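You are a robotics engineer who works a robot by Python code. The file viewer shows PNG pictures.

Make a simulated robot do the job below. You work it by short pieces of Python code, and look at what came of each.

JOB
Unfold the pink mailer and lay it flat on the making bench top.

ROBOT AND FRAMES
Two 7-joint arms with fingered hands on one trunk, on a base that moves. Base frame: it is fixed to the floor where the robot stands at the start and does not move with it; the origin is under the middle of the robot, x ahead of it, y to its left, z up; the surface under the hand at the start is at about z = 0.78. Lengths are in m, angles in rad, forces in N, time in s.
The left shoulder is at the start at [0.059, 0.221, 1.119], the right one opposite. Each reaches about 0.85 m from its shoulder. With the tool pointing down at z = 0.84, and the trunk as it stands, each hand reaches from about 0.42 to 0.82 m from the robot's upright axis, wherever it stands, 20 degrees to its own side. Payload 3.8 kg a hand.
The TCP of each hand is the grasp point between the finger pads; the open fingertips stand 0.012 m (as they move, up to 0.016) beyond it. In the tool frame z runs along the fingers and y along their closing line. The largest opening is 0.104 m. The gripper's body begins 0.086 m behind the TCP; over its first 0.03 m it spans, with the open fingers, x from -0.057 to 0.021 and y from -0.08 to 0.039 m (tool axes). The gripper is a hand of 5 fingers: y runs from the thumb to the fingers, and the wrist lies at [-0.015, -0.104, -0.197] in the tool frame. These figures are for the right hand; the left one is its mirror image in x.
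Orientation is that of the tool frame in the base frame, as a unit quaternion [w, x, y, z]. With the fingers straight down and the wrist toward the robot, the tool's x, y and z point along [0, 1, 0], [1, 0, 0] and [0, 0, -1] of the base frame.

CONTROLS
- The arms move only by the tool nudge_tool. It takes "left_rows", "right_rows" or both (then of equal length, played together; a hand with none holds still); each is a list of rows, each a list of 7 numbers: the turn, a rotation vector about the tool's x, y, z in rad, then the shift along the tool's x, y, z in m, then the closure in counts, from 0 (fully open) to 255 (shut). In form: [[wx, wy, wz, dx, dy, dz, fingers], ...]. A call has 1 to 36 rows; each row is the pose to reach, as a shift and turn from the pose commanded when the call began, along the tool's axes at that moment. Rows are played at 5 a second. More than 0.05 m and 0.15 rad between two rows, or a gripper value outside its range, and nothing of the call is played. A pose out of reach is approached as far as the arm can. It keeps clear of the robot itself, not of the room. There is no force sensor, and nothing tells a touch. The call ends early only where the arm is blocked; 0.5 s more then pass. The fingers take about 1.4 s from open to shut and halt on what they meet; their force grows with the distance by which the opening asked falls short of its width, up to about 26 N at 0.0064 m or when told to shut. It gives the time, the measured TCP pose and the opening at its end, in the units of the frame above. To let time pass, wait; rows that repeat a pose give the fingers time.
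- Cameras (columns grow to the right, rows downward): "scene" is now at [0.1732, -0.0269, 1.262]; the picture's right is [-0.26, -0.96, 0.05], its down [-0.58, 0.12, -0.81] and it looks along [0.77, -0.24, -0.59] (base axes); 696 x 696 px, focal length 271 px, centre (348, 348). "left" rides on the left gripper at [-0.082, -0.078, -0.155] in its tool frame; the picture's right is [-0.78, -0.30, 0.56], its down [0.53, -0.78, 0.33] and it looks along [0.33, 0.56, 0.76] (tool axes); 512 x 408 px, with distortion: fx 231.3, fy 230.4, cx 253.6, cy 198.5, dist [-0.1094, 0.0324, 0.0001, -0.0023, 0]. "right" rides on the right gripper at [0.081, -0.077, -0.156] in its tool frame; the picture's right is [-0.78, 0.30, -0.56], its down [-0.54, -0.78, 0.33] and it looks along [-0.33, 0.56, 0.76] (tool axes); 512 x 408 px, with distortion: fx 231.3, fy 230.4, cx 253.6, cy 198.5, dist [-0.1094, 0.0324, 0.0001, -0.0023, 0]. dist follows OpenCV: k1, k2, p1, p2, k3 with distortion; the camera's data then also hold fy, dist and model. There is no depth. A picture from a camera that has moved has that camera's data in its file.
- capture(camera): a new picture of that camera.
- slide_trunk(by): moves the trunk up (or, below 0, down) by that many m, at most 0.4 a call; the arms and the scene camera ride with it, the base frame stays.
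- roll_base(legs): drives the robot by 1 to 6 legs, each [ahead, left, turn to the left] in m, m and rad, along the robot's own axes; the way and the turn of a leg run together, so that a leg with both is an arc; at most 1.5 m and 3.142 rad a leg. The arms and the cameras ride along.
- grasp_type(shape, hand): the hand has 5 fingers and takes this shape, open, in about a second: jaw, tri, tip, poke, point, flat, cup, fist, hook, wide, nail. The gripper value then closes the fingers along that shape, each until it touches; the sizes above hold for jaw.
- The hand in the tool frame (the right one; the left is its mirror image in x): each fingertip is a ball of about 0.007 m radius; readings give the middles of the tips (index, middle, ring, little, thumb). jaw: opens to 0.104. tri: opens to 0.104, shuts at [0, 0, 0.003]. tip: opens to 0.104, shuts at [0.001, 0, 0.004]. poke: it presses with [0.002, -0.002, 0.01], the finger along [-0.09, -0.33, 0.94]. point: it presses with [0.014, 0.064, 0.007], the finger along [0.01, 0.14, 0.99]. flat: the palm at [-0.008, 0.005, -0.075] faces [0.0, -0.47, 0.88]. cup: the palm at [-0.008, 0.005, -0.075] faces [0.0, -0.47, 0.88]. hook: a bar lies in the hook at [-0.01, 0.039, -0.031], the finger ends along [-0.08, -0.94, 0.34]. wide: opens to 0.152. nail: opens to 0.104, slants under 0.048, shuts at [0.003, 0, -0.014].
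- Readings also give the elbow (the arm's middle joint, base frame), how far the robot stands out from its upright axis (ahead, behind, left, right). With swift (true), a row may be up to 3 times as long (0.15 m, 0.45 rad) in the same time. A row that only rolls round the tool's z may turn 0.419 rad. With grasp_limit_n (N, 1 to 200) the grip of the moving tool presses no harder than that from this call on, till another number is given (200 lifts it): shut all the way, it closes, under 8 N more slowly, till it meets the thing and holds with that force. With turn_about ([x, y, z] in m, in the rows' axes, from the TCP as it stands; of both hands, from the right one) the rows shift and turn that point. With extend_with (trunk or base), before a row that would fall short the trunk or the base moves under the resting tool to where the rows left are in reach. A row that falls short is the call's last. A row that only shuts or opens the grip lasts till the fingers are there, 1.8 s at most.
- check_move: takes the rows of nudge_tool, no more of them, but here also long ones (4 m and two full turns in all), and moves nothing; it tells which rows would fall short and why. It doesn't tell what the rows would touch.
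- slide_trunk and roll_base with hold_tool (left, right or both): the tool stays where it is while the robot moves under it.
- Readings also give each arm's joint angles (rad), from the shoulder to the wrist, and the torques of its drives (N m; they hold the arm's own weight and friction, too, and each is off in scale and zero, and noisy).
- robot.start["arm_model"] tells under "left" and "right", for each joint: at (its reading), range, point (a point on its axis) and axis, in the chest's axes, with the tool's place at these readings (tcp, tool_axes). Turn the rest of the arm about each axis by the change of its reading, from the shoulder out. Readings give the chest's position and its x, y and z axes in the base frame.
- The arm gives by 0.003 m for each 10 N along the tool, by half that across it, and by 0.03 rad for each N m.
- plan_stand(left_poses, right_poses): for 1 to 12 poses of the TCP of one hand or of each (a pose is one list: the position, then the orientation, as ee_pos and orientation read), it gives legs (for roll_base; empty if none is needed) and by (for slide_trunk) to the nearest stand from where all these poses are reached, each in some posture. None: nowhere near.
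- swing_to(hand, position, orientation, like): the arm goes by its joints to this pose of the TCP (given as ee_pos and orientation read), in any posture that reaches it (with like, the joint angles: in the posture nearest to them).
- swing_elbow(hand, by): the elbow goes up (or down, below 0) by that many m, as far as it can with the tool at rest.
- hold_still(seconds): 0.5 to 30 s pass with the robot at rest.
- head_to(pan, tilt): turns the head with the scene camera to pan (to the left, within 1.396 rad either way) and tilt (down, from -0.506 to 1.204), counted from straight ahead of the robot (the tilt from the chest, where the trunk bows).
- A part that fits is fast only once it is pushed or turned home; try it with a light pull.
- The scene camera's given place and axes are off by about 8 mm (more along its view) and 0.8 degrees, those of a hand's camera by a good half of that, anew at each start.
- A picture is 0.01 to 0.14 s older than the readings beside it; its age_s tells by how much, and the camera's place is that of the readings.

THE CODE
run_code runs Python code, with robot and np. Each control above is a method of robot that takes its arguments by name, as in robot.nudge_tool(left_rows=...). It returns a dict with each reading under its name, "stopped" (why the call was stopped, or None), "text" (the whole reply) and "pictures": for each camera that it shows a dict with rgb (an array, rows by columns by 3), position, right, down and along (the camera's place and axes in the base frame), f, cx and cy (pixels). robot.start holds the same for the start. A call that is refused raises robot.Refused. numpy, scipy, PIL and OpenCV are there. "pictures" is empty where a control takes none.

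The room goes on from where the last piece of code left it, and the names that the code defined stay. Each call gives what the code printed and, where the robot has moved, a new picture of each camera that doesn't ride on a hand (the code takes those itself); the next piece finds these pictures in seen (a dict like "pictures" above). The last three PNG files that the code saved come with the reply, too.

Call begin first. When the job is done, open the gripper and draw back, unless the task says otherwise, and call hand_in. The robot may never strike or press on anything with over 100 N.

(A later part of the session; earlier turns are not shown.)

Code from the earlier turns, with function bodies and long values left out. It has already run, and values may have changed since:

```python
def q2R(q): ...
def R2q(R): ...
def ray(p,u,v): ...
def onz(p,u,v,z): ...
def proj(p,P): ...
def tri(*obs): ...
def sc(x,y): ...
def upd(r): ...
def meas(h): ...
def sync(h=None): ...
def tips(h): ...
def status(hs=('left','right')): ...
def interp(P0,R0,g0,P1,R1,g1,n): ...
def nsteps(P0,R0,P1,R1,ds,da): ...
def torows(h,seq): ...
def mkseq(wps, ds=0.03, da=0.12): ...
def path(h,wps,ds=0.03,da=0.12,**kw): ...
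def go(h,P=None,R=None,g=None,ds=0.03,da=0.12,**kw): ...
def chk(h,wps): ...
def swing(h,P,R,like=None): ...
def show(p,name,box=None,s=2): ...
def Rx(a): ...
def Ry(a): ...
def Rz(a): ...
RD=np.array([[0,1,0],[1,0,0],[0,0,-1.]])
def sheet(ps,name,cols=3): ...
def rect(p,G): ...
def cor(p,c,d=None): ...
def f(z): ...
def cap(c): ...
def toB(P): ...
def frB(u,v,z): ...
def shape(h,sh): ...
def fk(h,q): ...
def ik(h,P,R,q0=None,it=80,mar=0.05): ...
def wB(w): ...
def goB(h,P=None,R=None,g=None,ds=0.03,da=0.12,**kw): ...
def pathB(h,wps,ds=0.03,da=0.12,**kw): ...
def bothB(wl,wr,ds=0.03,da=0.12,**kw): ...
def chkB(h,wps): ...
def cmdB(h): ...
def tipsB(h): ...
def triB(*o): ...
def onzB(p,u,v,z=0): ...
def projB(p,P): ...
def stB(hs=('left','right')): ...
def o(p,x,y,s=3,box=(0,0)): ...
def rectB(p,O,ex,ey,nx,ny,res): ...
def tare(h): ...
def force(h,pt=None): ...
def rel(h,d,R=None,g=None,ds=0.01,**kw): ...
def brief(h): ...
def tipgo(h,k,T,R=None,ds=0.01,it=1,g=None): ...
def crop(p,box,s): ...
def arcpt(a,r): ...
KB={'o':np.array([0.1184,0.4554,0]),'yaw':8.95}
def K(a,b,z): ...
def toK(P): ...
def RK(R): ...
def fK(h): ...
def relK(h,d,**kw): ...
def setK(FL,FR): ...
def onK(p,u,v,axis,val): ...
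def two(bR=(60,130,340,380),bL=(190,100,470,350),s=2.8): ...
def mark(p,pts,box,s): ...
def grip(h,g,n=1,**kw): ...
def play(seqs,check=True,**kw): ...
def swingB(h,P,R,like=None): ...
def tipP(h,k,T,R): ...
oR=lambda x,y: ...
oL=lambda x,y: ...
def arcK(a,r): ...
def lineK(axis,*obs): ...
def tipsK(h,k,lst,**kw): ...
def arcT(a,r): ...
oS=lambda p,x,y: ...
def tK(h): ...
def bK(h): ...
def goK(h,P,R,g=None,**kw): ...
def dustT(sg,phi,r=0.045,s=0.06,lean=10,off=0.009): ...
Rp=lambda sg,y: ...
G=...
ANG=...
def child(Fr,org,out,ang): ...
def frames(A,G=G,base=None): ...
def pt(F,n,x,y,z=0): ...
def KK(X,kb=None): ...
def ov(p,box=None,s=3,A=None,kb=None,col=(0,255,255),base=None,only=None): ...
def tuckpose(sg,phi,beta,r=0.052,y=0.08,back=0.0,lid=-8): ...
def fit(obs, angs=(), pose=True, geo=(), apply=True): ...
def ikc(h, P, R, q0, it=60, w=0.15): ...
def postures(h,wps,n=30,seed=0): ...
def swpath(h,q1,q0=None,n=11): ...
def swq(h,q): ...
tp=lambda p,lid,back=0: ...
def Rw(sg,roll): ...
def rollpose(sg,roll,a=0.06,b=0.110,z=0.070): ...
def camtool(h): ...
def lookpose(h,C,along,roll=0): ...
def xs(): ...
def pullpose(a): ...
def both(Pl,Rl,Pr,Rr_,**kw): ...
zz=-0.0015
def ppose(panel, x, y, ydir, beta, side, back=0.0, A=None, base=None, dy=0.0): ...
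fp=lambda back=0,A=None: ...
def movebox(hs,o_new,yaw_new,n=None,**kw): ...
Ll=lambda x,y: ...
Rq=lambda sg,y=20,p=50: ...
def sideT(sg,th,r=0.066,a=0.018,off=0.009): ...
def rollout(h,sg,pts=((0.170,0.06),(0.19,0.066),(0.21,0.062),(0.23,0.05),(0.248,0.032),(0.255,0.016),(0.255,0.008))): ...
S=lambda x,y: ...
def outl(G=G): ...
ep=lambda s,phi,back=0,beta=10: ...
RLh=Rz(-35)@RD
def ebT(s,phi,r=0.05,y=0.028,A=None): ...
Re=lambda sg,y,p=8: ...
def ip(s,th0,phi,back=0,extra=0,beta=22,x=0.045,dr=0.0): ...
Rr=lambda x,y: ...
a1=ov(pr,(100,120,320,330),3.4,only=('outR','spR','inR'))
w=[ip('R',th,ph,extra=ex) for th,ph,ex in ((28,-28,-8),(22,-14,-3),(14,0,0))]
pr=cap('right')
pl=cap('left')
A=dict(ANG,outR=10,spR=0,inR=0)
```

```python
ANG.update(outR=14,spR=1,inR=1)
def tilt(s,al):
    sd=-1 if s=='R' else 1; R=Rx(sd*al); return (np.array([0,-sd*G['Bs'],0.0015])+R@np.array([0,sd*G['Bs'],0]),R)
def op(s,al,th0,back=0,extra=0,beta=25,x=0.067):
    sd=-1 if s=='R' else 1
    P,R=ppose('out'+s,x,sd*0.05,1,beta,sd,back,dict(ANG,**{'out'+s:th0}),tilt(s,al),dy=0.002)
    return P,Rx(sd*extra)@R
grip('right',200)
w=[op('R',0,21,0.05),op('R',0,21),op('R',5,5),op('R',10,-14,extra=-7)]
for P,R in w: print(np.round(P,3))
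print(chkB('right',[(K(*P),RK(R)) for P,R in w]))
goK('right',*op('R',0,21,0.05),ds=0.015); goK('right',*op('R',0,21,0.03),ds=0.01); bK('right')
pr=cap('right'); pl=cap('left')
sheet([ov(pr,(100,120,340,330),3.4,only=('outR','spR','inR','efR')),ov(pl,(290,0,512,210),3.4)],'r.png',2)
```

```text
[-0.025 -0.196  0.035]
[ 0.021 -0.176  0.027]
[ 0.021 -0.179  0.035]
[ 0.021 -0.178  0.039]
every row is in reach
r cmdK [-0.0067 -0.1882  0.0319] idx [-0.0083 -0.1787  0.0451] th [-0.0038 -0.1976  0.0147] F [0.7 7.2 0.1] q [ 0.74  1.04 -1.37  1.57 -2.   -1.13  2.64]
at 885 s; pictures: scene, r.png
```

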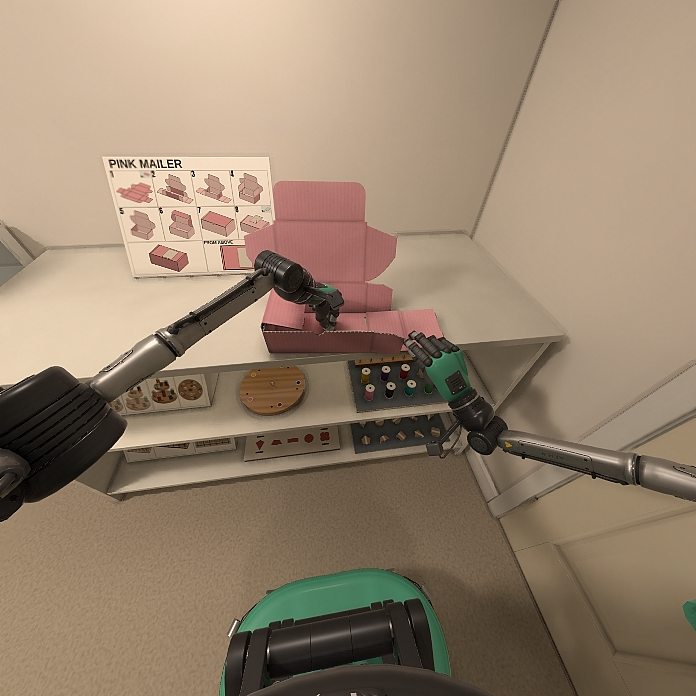

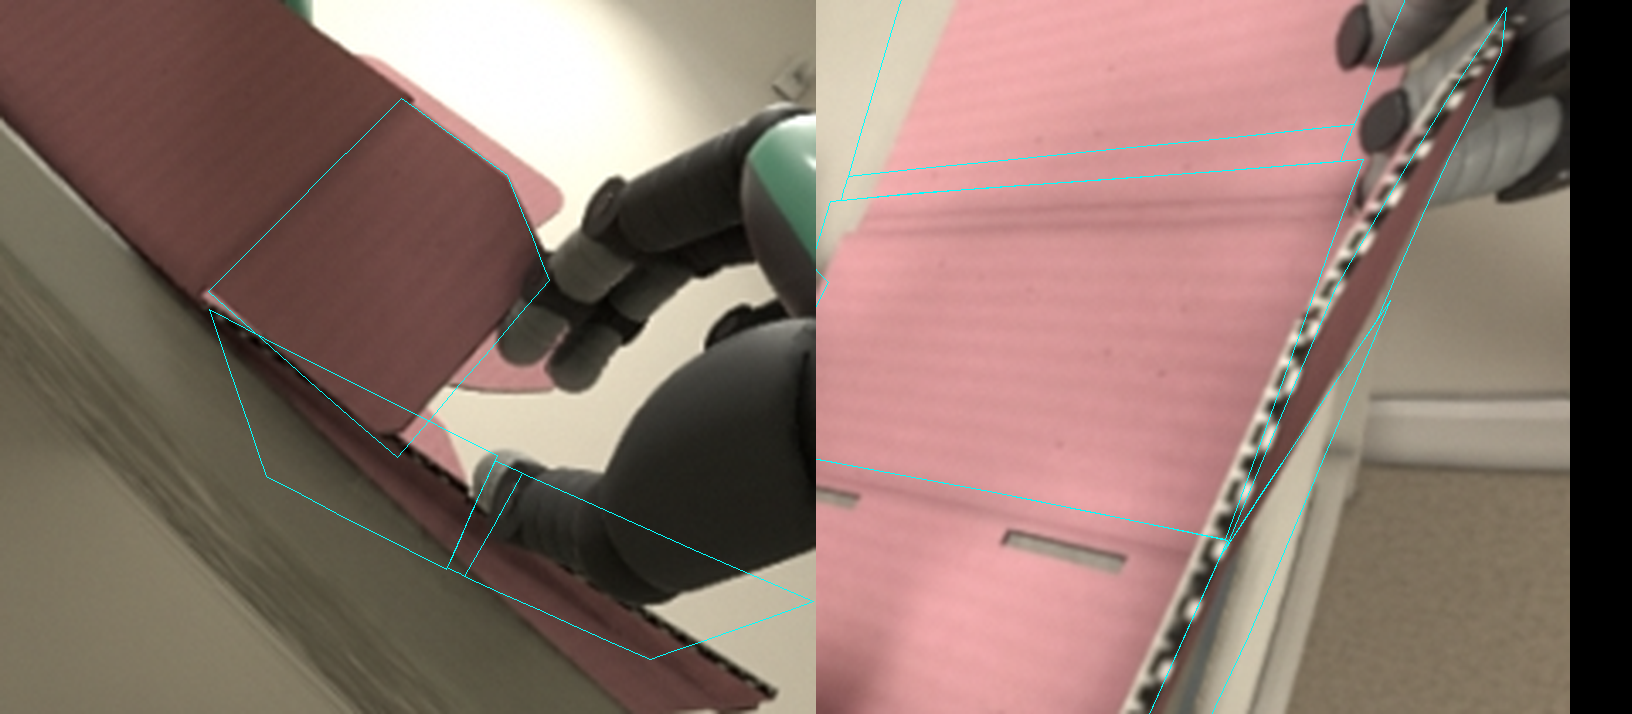

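```python
P,R=cmdB('right'); goB('right',P-0.035*R[:,2]+np.array([0,-0.01,0.005]),R,ds=0.01); bK('right'); bK('left')
pr=cap('right'); pl=cap('left'); ps=cap('scene'); ANG['outR']=4
sheet([ov(pr,(100,120,340,330),3.3,only=('outR','spR','inR','efR','front')),ov(pl,(150,0,512,320),2.2),ov(ps,(240,250,470,380),3.45),crop(pr,(100,120,340,330),3.3)],'r.png',2)
```

```text
r cmdK [-0.0373 -0.2119  0.0422] idx [-0.038  -0.1951  0.0548] th [-0.0342 -0.2171  0.0231] F [-5.1 -6.1  2.3] q [ 0.69  1.16 -1.37  1.69 -1.99 -1.17  2.62]
l cmdK [ 0.07  -0.012  0.005] idx [ 0.07   -0.0191  0.0117] th [ 0.0725 -0.0095  0.0127] F [ -2.3  -3.3 -12.5] q [ 1.28  0.18 -1.12  1.08  0.95 -0.98  0.06]
at 887 s; pictures: scene, r.png
```

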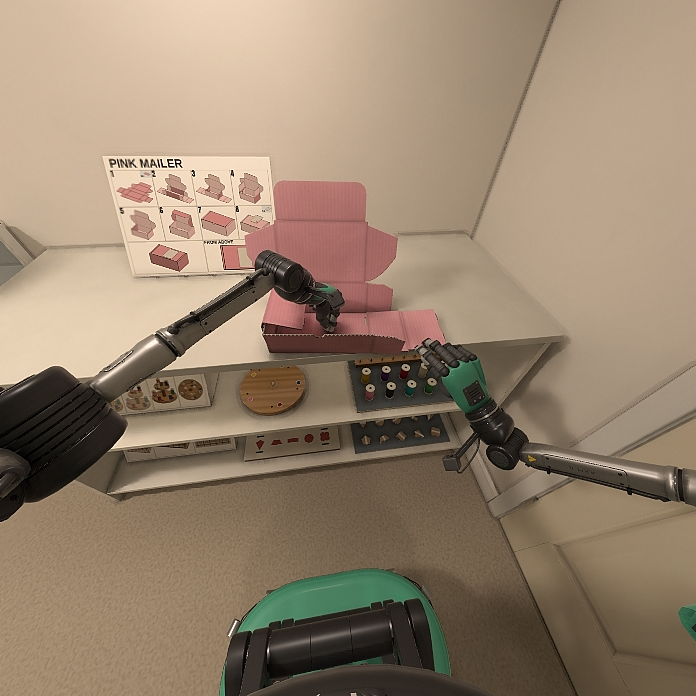

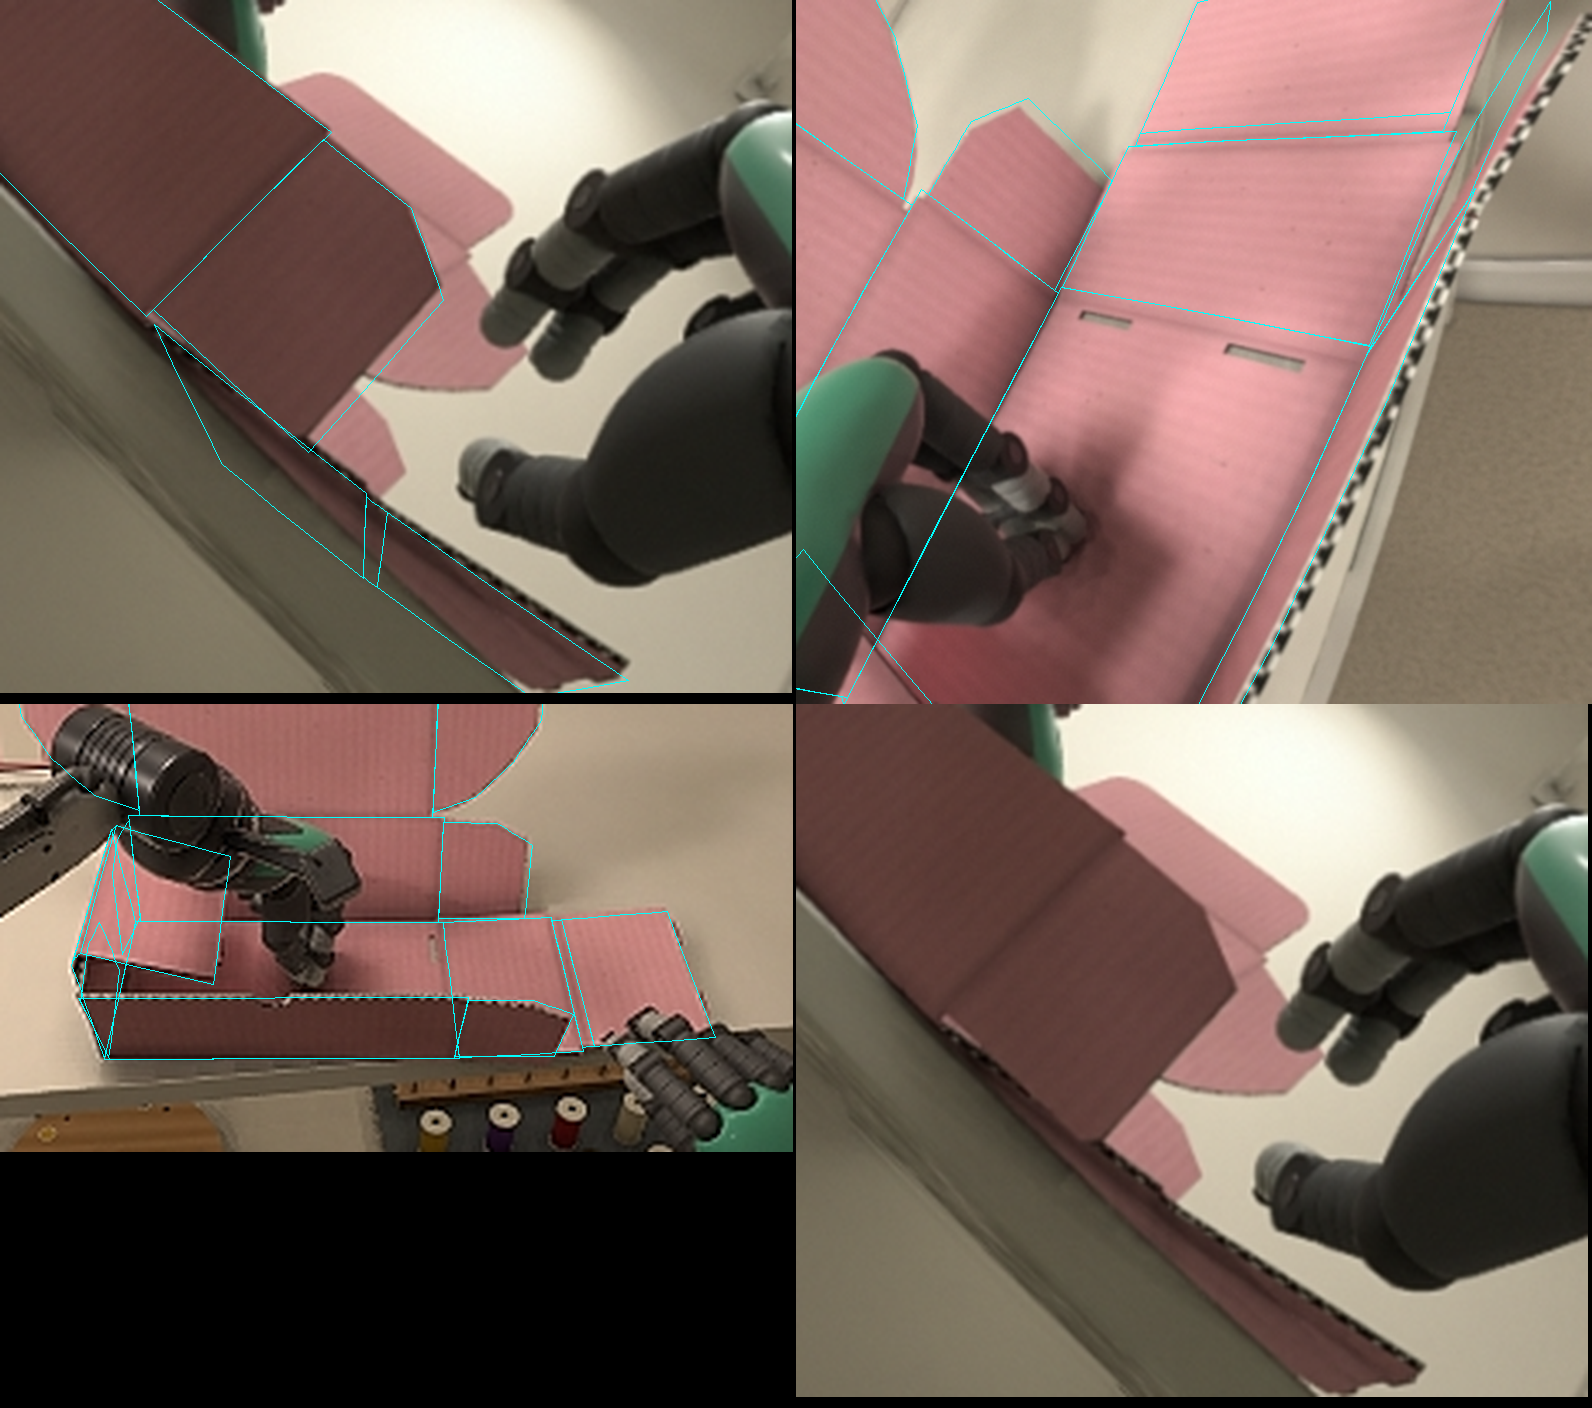

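```python
ANG.update(outR=4,spR=1.5,inR=1.5,efR=-2,ebR=-3)
KB['o']=KB['o']+Rz(KB['yaw'])@np.array([0,0.002,0])
pathB('right',[(K(-0.08,-0.23,0.10),RK(Rz(25)@Ry(-60)@RD)),(K(-0.02,-0.19,0.16),RK(Rz(35)@Ry(-25)@RD))]); bK('right')
grip('right',255,1,grasp_limit_n=12)
goK('left',(0.068,-0.012,0.04),RLh,ds=0.012); goK('left',(0.06,-0.005,0.13),RLh)
goK('left',(0.06,0.09,0.16),Rw(1,-10),0)
RRh=Rz(35)@RD
goK('right',(0.06,-0.075,0.13),RRh); goK('right',(0.07,-0.075,0.028),RRh,ds=0.02); tare('right'); goK('right',(0.07,-0.075,0.005),RRh,ds=0.006); bK('right'); bK('left')
pr=cap('right'); pl=cap('left')
sheet([ov(pr,(0,30,340,360),2.3),ov(pl,(120,80,470,408),2.3)],'r.png',2)
```

```text
r cmdK [-0.02 -0.19  0.16] idx [-0.0095 -0.1715  0.1648] th [-0.0318 -0.199   0.1492] F [4.4 1.4 0.4] q [ 1.06  1.41 -0.94  2.18  1.04 -0.55  0.47]
r cmdK [ 0.07  -0.075  0.005] idx [ 0.0676 -0.0651  0.0107] th [ 0.0664 -0.0757  0.0121] F [  2.7   3.5 -15.2] q [ 1.24  0.59 -1.15  1.4   0.98 -0.97  0.26]
l cmdK [0.06 0.09 0.16] idx [0.0522 0.0329 0.1468] th [0.0621 0.1492 0.1688] F [-2.1  1.2  3.6] q [ 1.71  0.01 -0.96  0.37  1.44 -1.64 -1.33]
at 901 s; pictures: scene, r.png
```

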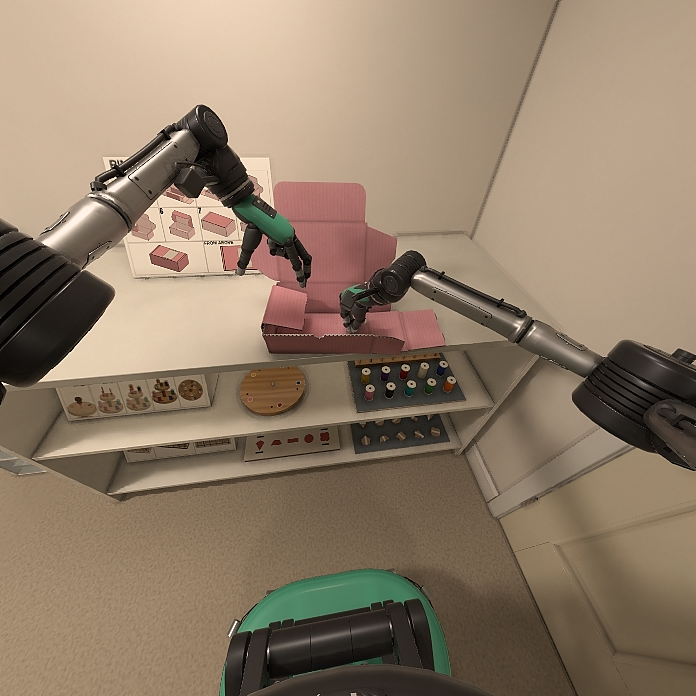

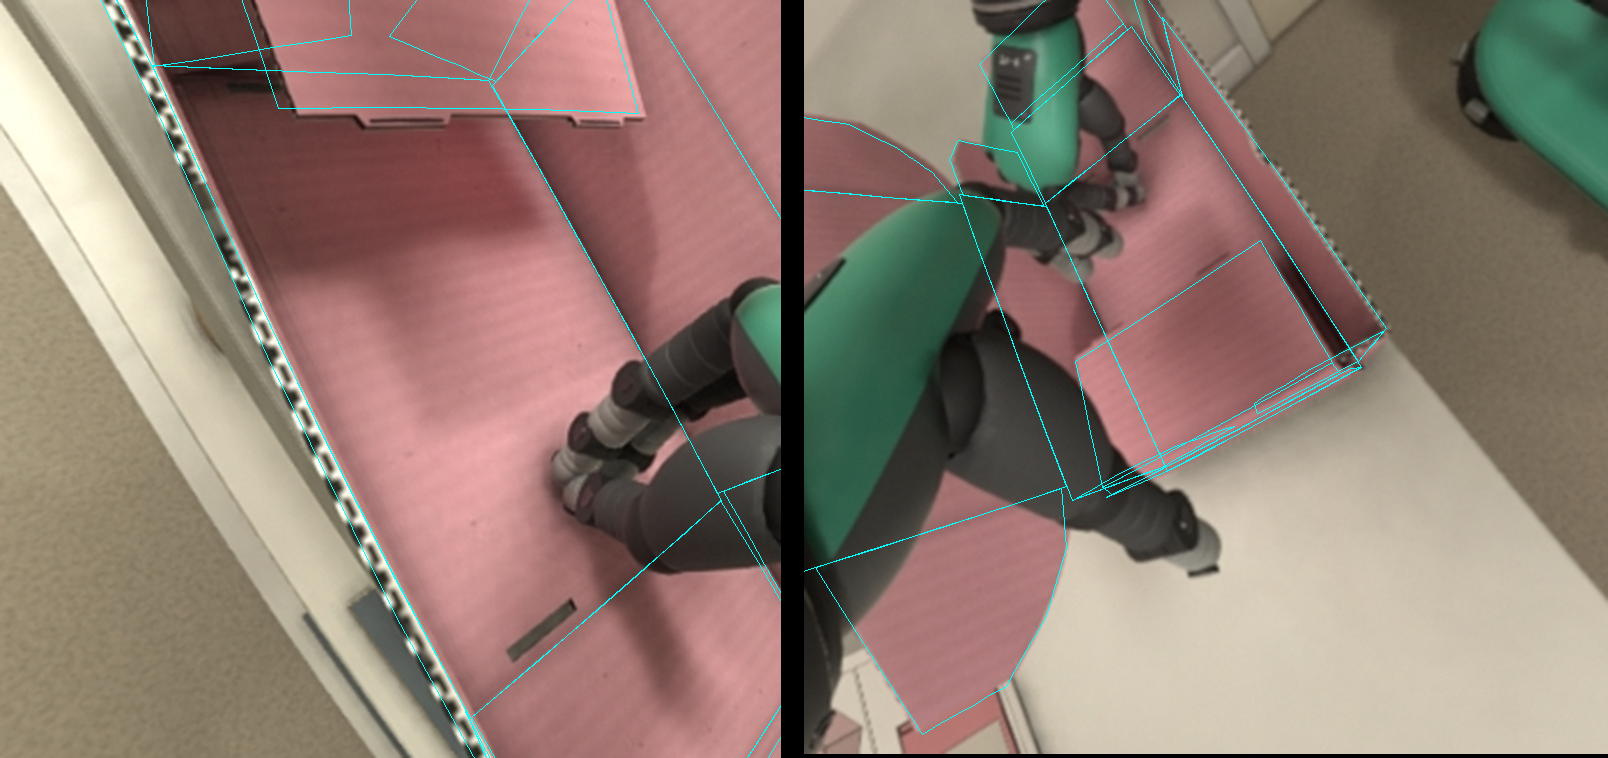

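```python
Rh=lambda roll: Rx(roll)@Rz(-72)@Ry(-8)@RD
tipsK('left',0,[((0.052,0.018,0.11),Rh(18)),((0.052,0.018,0.043),Rh(18)),((0.052,0.036,0.041),Rh(18))],ds=0.015); bK('left')
pr=cap('right'); a1=crop(pr,(30,0,330,220),2.6)
tipsK('left',0,[((0.052,0.046,0.055),Rh(18)),((0.052,0.066,0.075),Rh(18)),((0.052,0.078,0.085),Rh(16))],ds=0.008); bK('left')
pr=cap('right'); ps=cap('scene'); sheet([a1,crop(pr,(30,0,330,220),2.6)],'r.png',2)
```

```text
l cmdK [0.0424 0.093  0.0545] idx [0.0545 0.03   0.0417] th [0.0258 0.1474 0.0609] F [-3.4  4.4  3.1] q [ 1.35  0.34 -1.01  1.07  1.32 -1.32 -0.83]
l cmdK [0.0414 0.1402 0.0944] idx [0.0518 0.0892 0.0851] th [0.0249 0.1951 0.1019] F [-4.2  3.6 -0.2] q [ 1.4   0.44 -0.96  1.11  1.42 -1.39 -0.88]
at 906 s; pictures: scene, r.png
```

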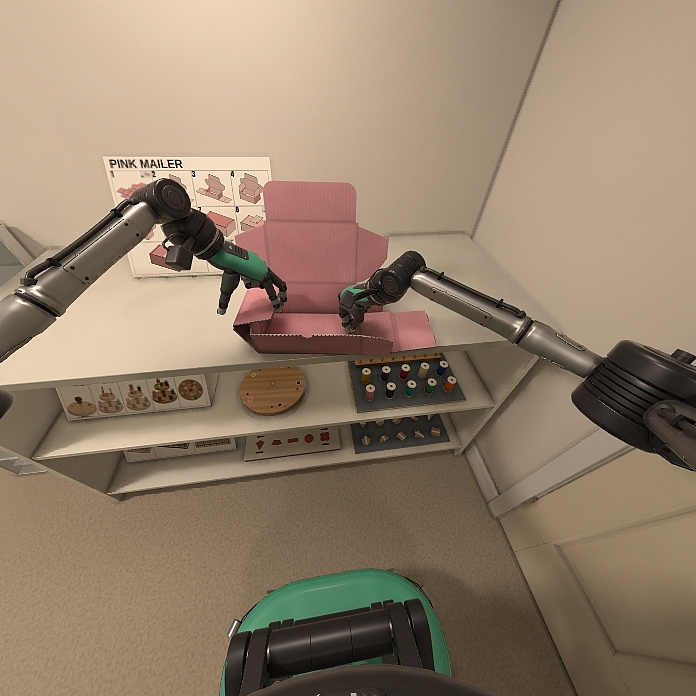

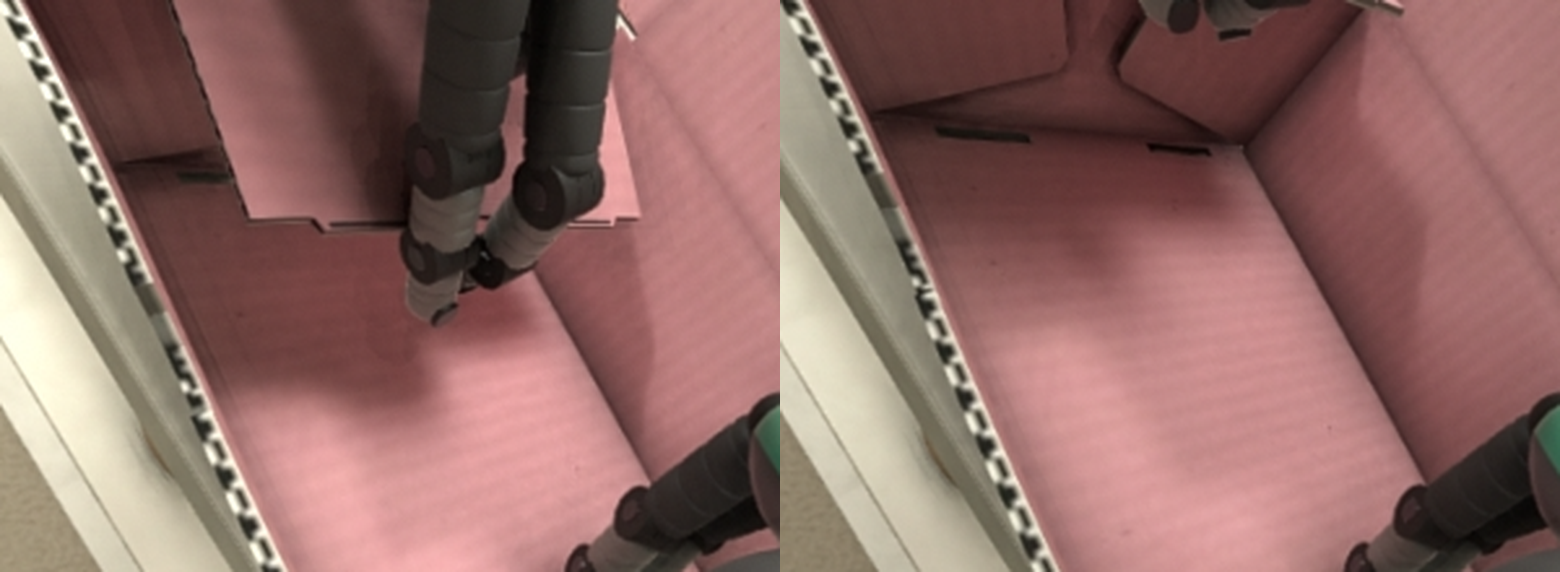

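```python
P,R=cmdB('left'); pathB('left',[(P+np.array([0,-0.015,0.015]),R),(P+np.array([-0.01,-0.015,0.07]),R),(K(-0.02,0.22,0.17),RK(Rz(-30)@Ry(-25)@RD))])
shape('left','point'); bK('right')
ps=cap('scene'); pl=cap('left'); pr=cap('right')
sheet([crop(pl,(170,50,512,380),2.3),crop(ps,(210,170,450,370),3.8)],'r.png',2)
```

```text
point 0.0 [[-0.0131, 0.0646, -0.0006], [0.0102, -0.0074, -0.0526], [0.0253, -0.0096, -0.0591], [0.0372, -0.0111, -0.0615], [-0.0189, 0.0326, -0.0261]]
r cmdK [ 0.07  -0.075  0.005] idx [ 0.0677 -0.0592  0.0103] th [ 0.0669 -0.0702  0.0118] F [  2.1  -4.4 -14.3] q [ 1.24  0.59 -1.14  1.41  0.98 -0.96  0.26]
at 911 s; pictures: scene, r.png
```

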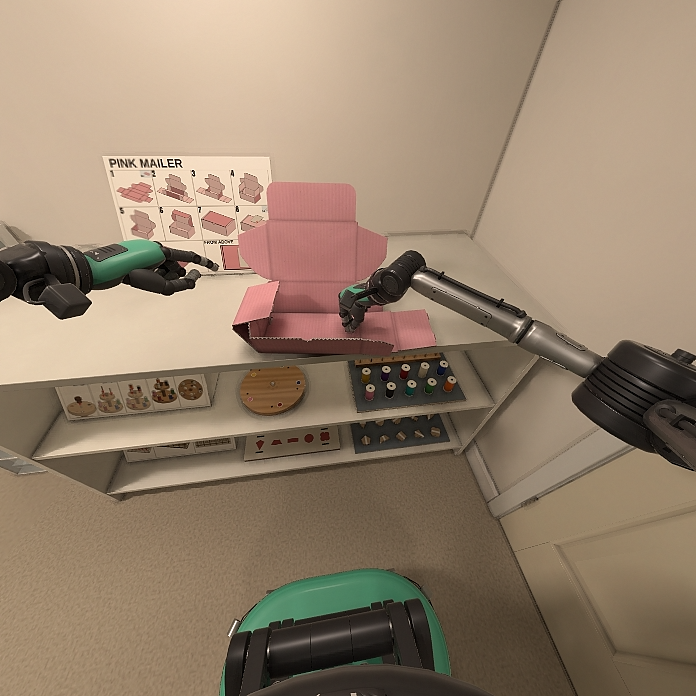

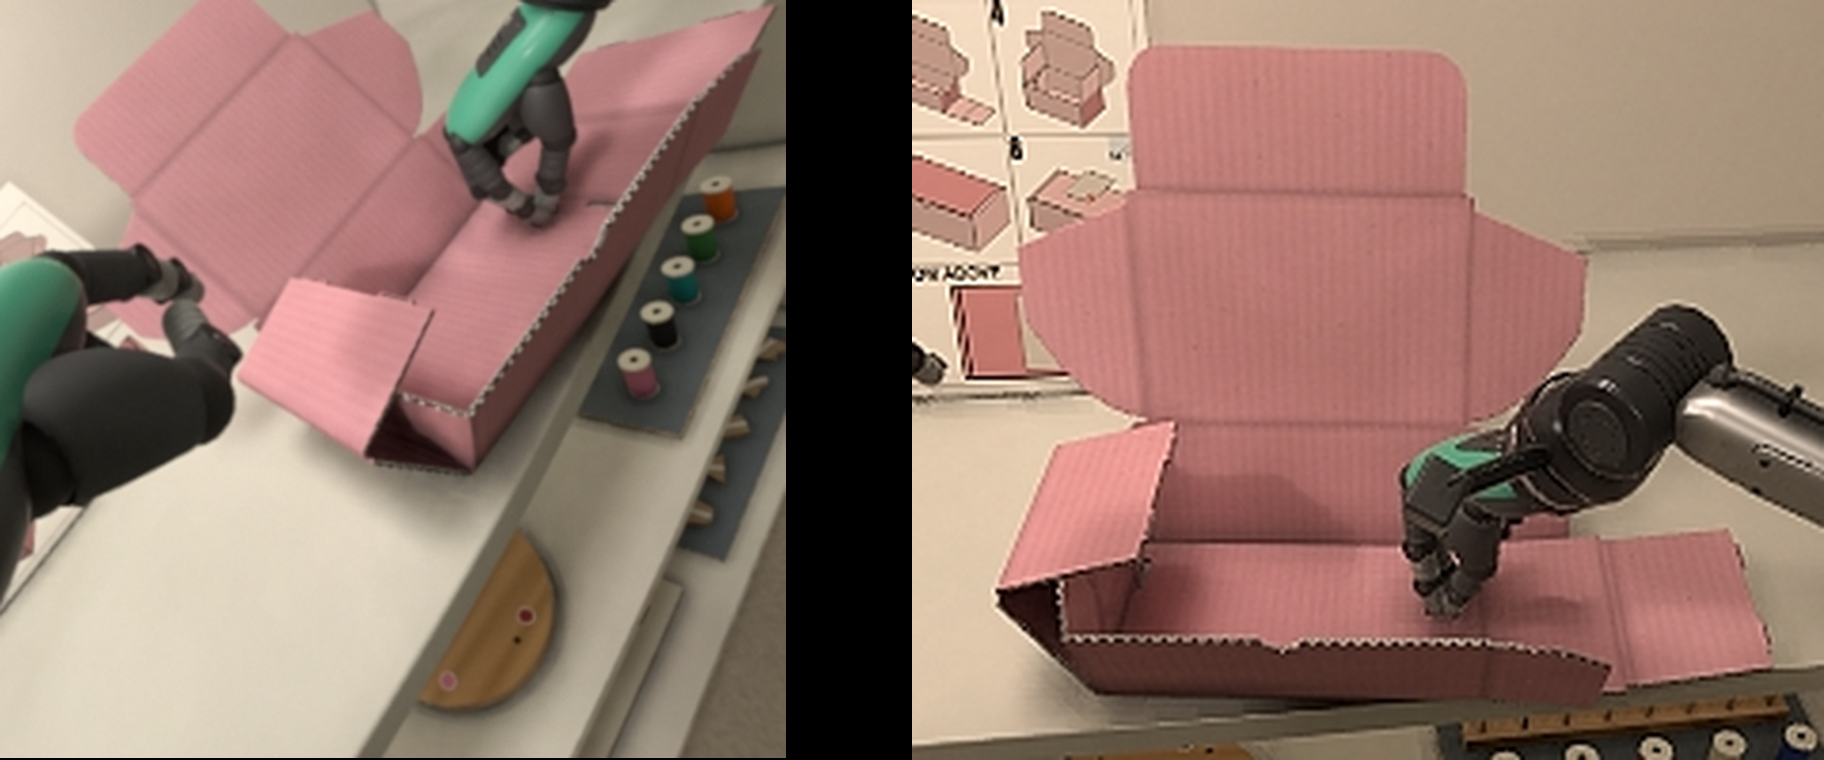

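```python
S=lambda x,y:o(ps,x-912,y,3.8,(210,170)); Ll=lambda x,y:o(pl,x,y,2.3,(170,50))
ANG.update(outL=62,inL=55,efL=72,ebL=72)
fit([(S(1098,693),'base',0,0.115,zz),(S(1063,636),'front','Hf',-0.111),(S(1127,191),'lid','L','Bl'),(S(1474,197),'lid','L','-Bl'),(S(1001,586),'inL',0,'Wi',zz),(S(1058,447),'inL',0,'-Wi',zz),(S(1139,556),'inL','Hi','Wi',zz),(S(1174,423),'inL','Hi','-Wi',zz),(S(1729,531),'inR','Hi','Wi'),(S(1772,666),'inR','Hi','-Wi'),(S(1610,664),'efR','E',-0.06),
(Ll(473,471),'base',0,0.115,zz),(Ll(473,412),'front','Hf',-0.111),(Ll(367,452),'inL',0,'Wi',zz),(Ll(238,374),'inL',0,'-Wi',zz),(Ll(432,311),'inL','Hi','Wi',zz),(Ll(293,279),'inL','Hi','-Wi',zz),(Ll(130,199),'lid','L','Bl'),(Ll(298,33),'lid','L','-Bl')],('front','inL','outL','back','efR'))
F=frames(ANG); print(pt(F,'inL',0,0),pt(F,'inL',0.078,0))
T=sideT(1,ANG['outL']+5,0.064,-0.025,0.008); print(T)
tipsK('left',0,[((-0.035,0.17,0.13),Rq(1)),(T+[0,0.004,0.006],Rq(1))]); bK('left')
pl=cap('left'); pr=cap('right')
sheet([ov(pl,(112,30,452,360),2.3),ov(pr,(0,0,340,330),2.3)],'r.png',2)
```

```text
KB [0.0116 0.6175 0.    ] -7.0 {'front': np.float64(67.1), 'inL': np.float64(61.4), 'outL': np.float64(60.5), 'back': np.float64(69.2), 'efR': np.float64(-2.8)} {} res [1.1 1.6 0.3 0.2 0.9 0.8 1.7 0.4 0.4 1.9 1.5 0.3 0.5 4.1 0.9 1.3 1.3 1.4
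 1.5]
[0.0705 0.1524 0.0792] [0.0705 0.0764 0.0968]
[-0.025   0.1323  0.0631]
l cmdK [-0.0591  0.1626  0.0192] idx [-0.0261  0.1399  0.0666] th [-0.0649  0.1498  0.0597] F [-42.7  11.5   9.2] q [ 0.04  0.75 -0.3   1.94  0.39  0.01  0.26]
at 913 s; pictures: scene, r.png
```

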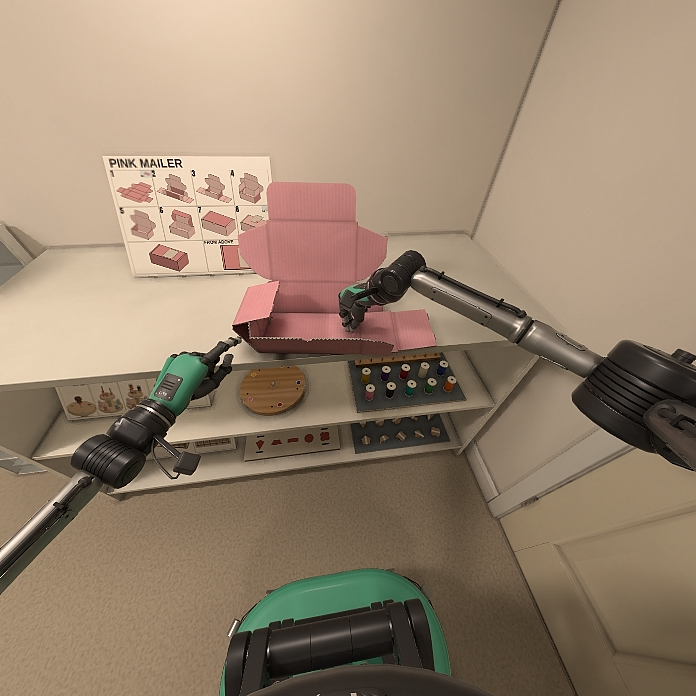

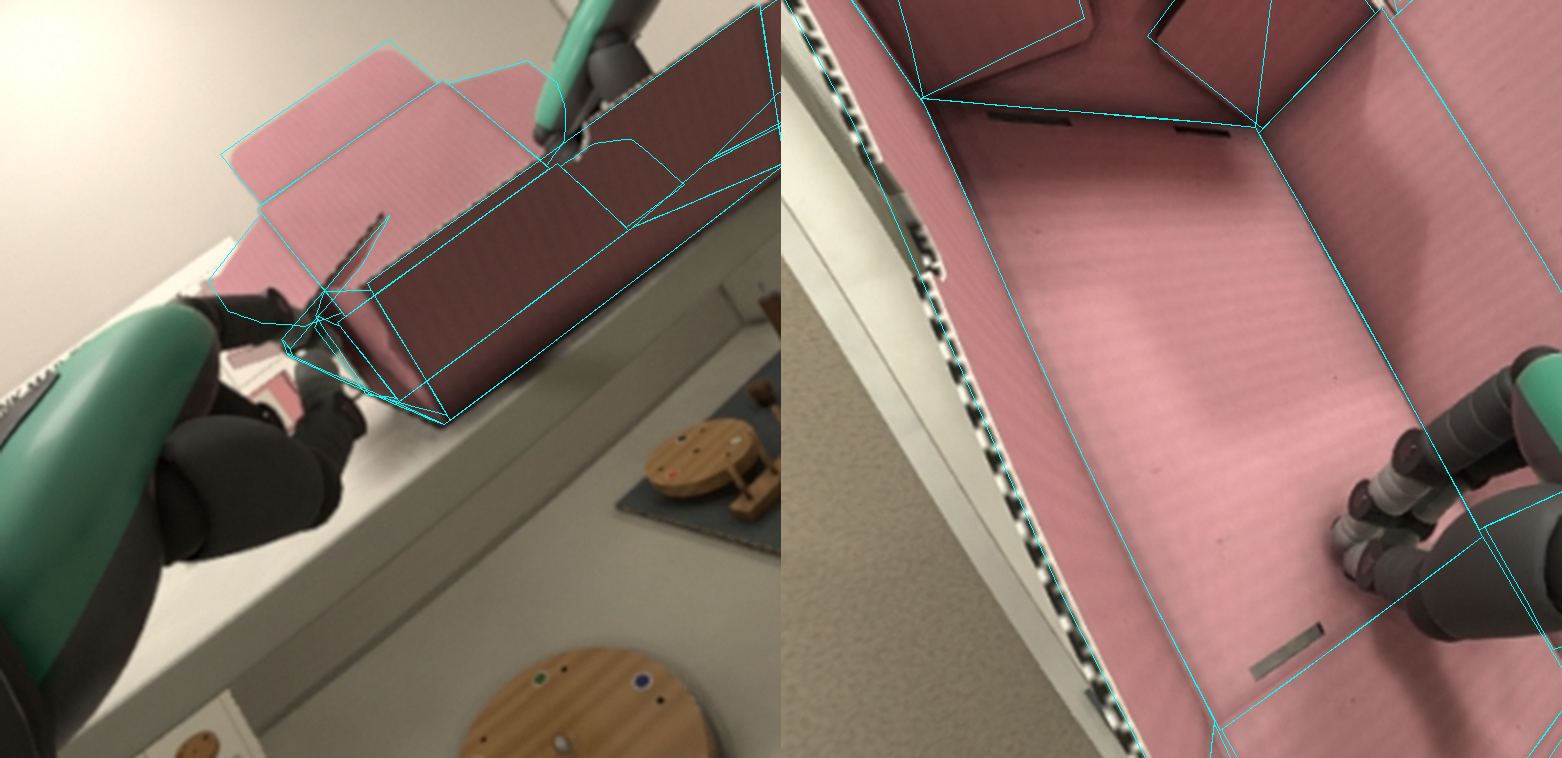

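```python
tipsK('left',0,[((-0.012,0.138,0.066),Rq(1)),((0.015,0.137,0.063),Rq(1))],ds=0.012)
pl=cap('left'); a1=crop(pl,(112,50,392,300),2.6)
tipsK('left',0,[(sideT(1,t,a=0.017),Rq(1,15,p)) for t,p in ((56,50),(48,48),(39,44),(30,40),(20,35))],ds=0.012); bK('left')
pl=cap('left'); ps=cap('scene'); sheet([a1,crop(pl,(112,50,392,300),2.6),crop(ps,(180,240,350,390),4.3)],'r.png',2)
```

```text
l cmdK [-0.0283  0.197  -0.0038] idx [0.0214 0.1712 0.0306] th [-0.0202  0.1791  0.0341] F [-36.7   9.2  14.1] q [ 0.24  0.78 -0.38  1.87  0.47 -0.34  0.27]
at 916 s; pictures: scene, r.png
```

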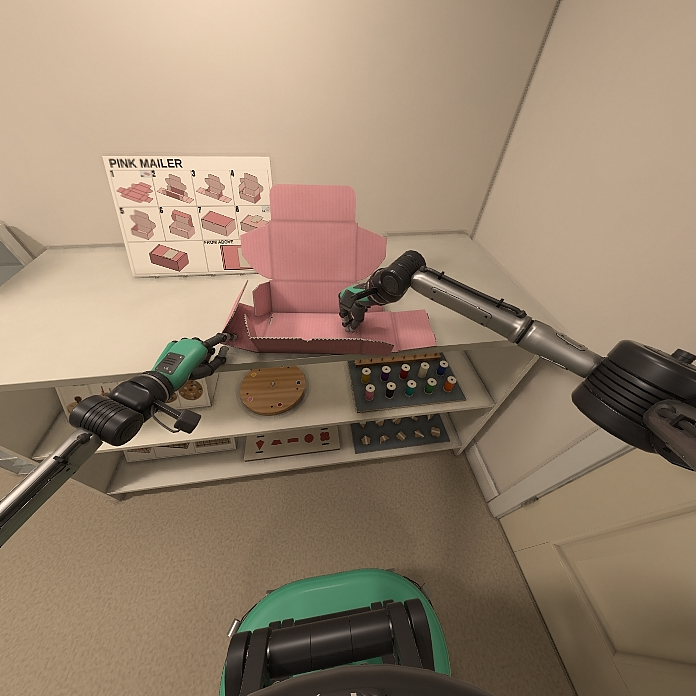

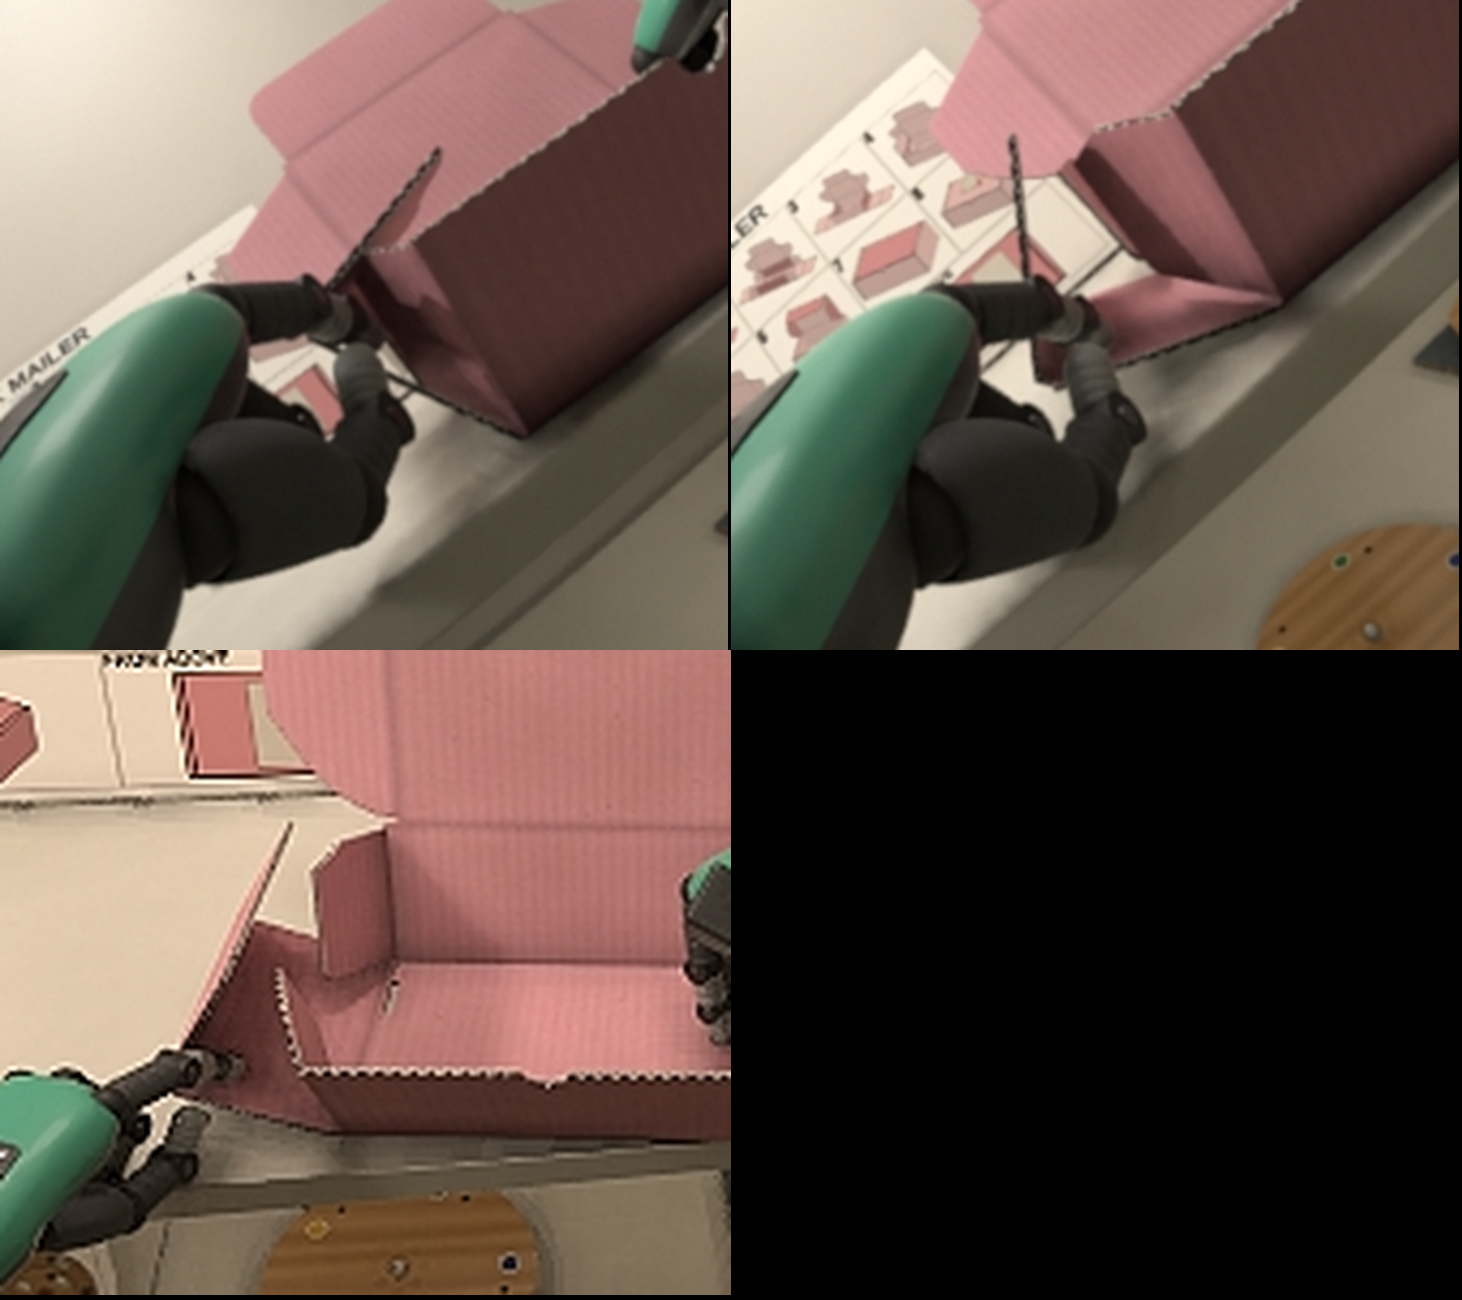

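```python
pts=((0.170,0.06,35),(0.19,0.066,33),(0.21,0.062,30),(0.23,0.05,26),(0.248,0.032,21),(0.256,0.017,18),(0.256,0.009,18))
tipsK('left',0,[((0.022,b,z),Rq(1,10,p)) for b,z,p in pts],ds=0.012); bK('left')
pl=cap('left'); a1=crop(pl,(112,50,412,300),2.6)
tipsK('left',0,[((0.022,0.25,0.03),Rq(1,10,18)),((0.02,0.24,0.06),Rq(1,10,18)),((0.0,0.23,0.10),Rq(1,10,20))],ds=0.015)
pl=cap('left'); ps=cap('scene'); pr=cap('right')
ANG.update(outL=7,spL=13,inL=14,efL=68,ebL=68,front=66,back=66)
sheet([a1,ov(pl,(112,80,412,330),2.6),ov(ps,(160,230,360,380),3.9),ov(pr,(0,0,300,250),2.6)],'r.png',2)
```

```text
l cmdK [-0.0354  0.2797 -0.0107] idx [0.0242 0.2573 0.0099] th [-0.0146  0.2608  0.0247] F [-16.3   4.    6.5] q [ 0.38  0.94 -0.38  1.79  0.79 -0.64  0.18]
at 921 s; pictures: scene, r.png
```

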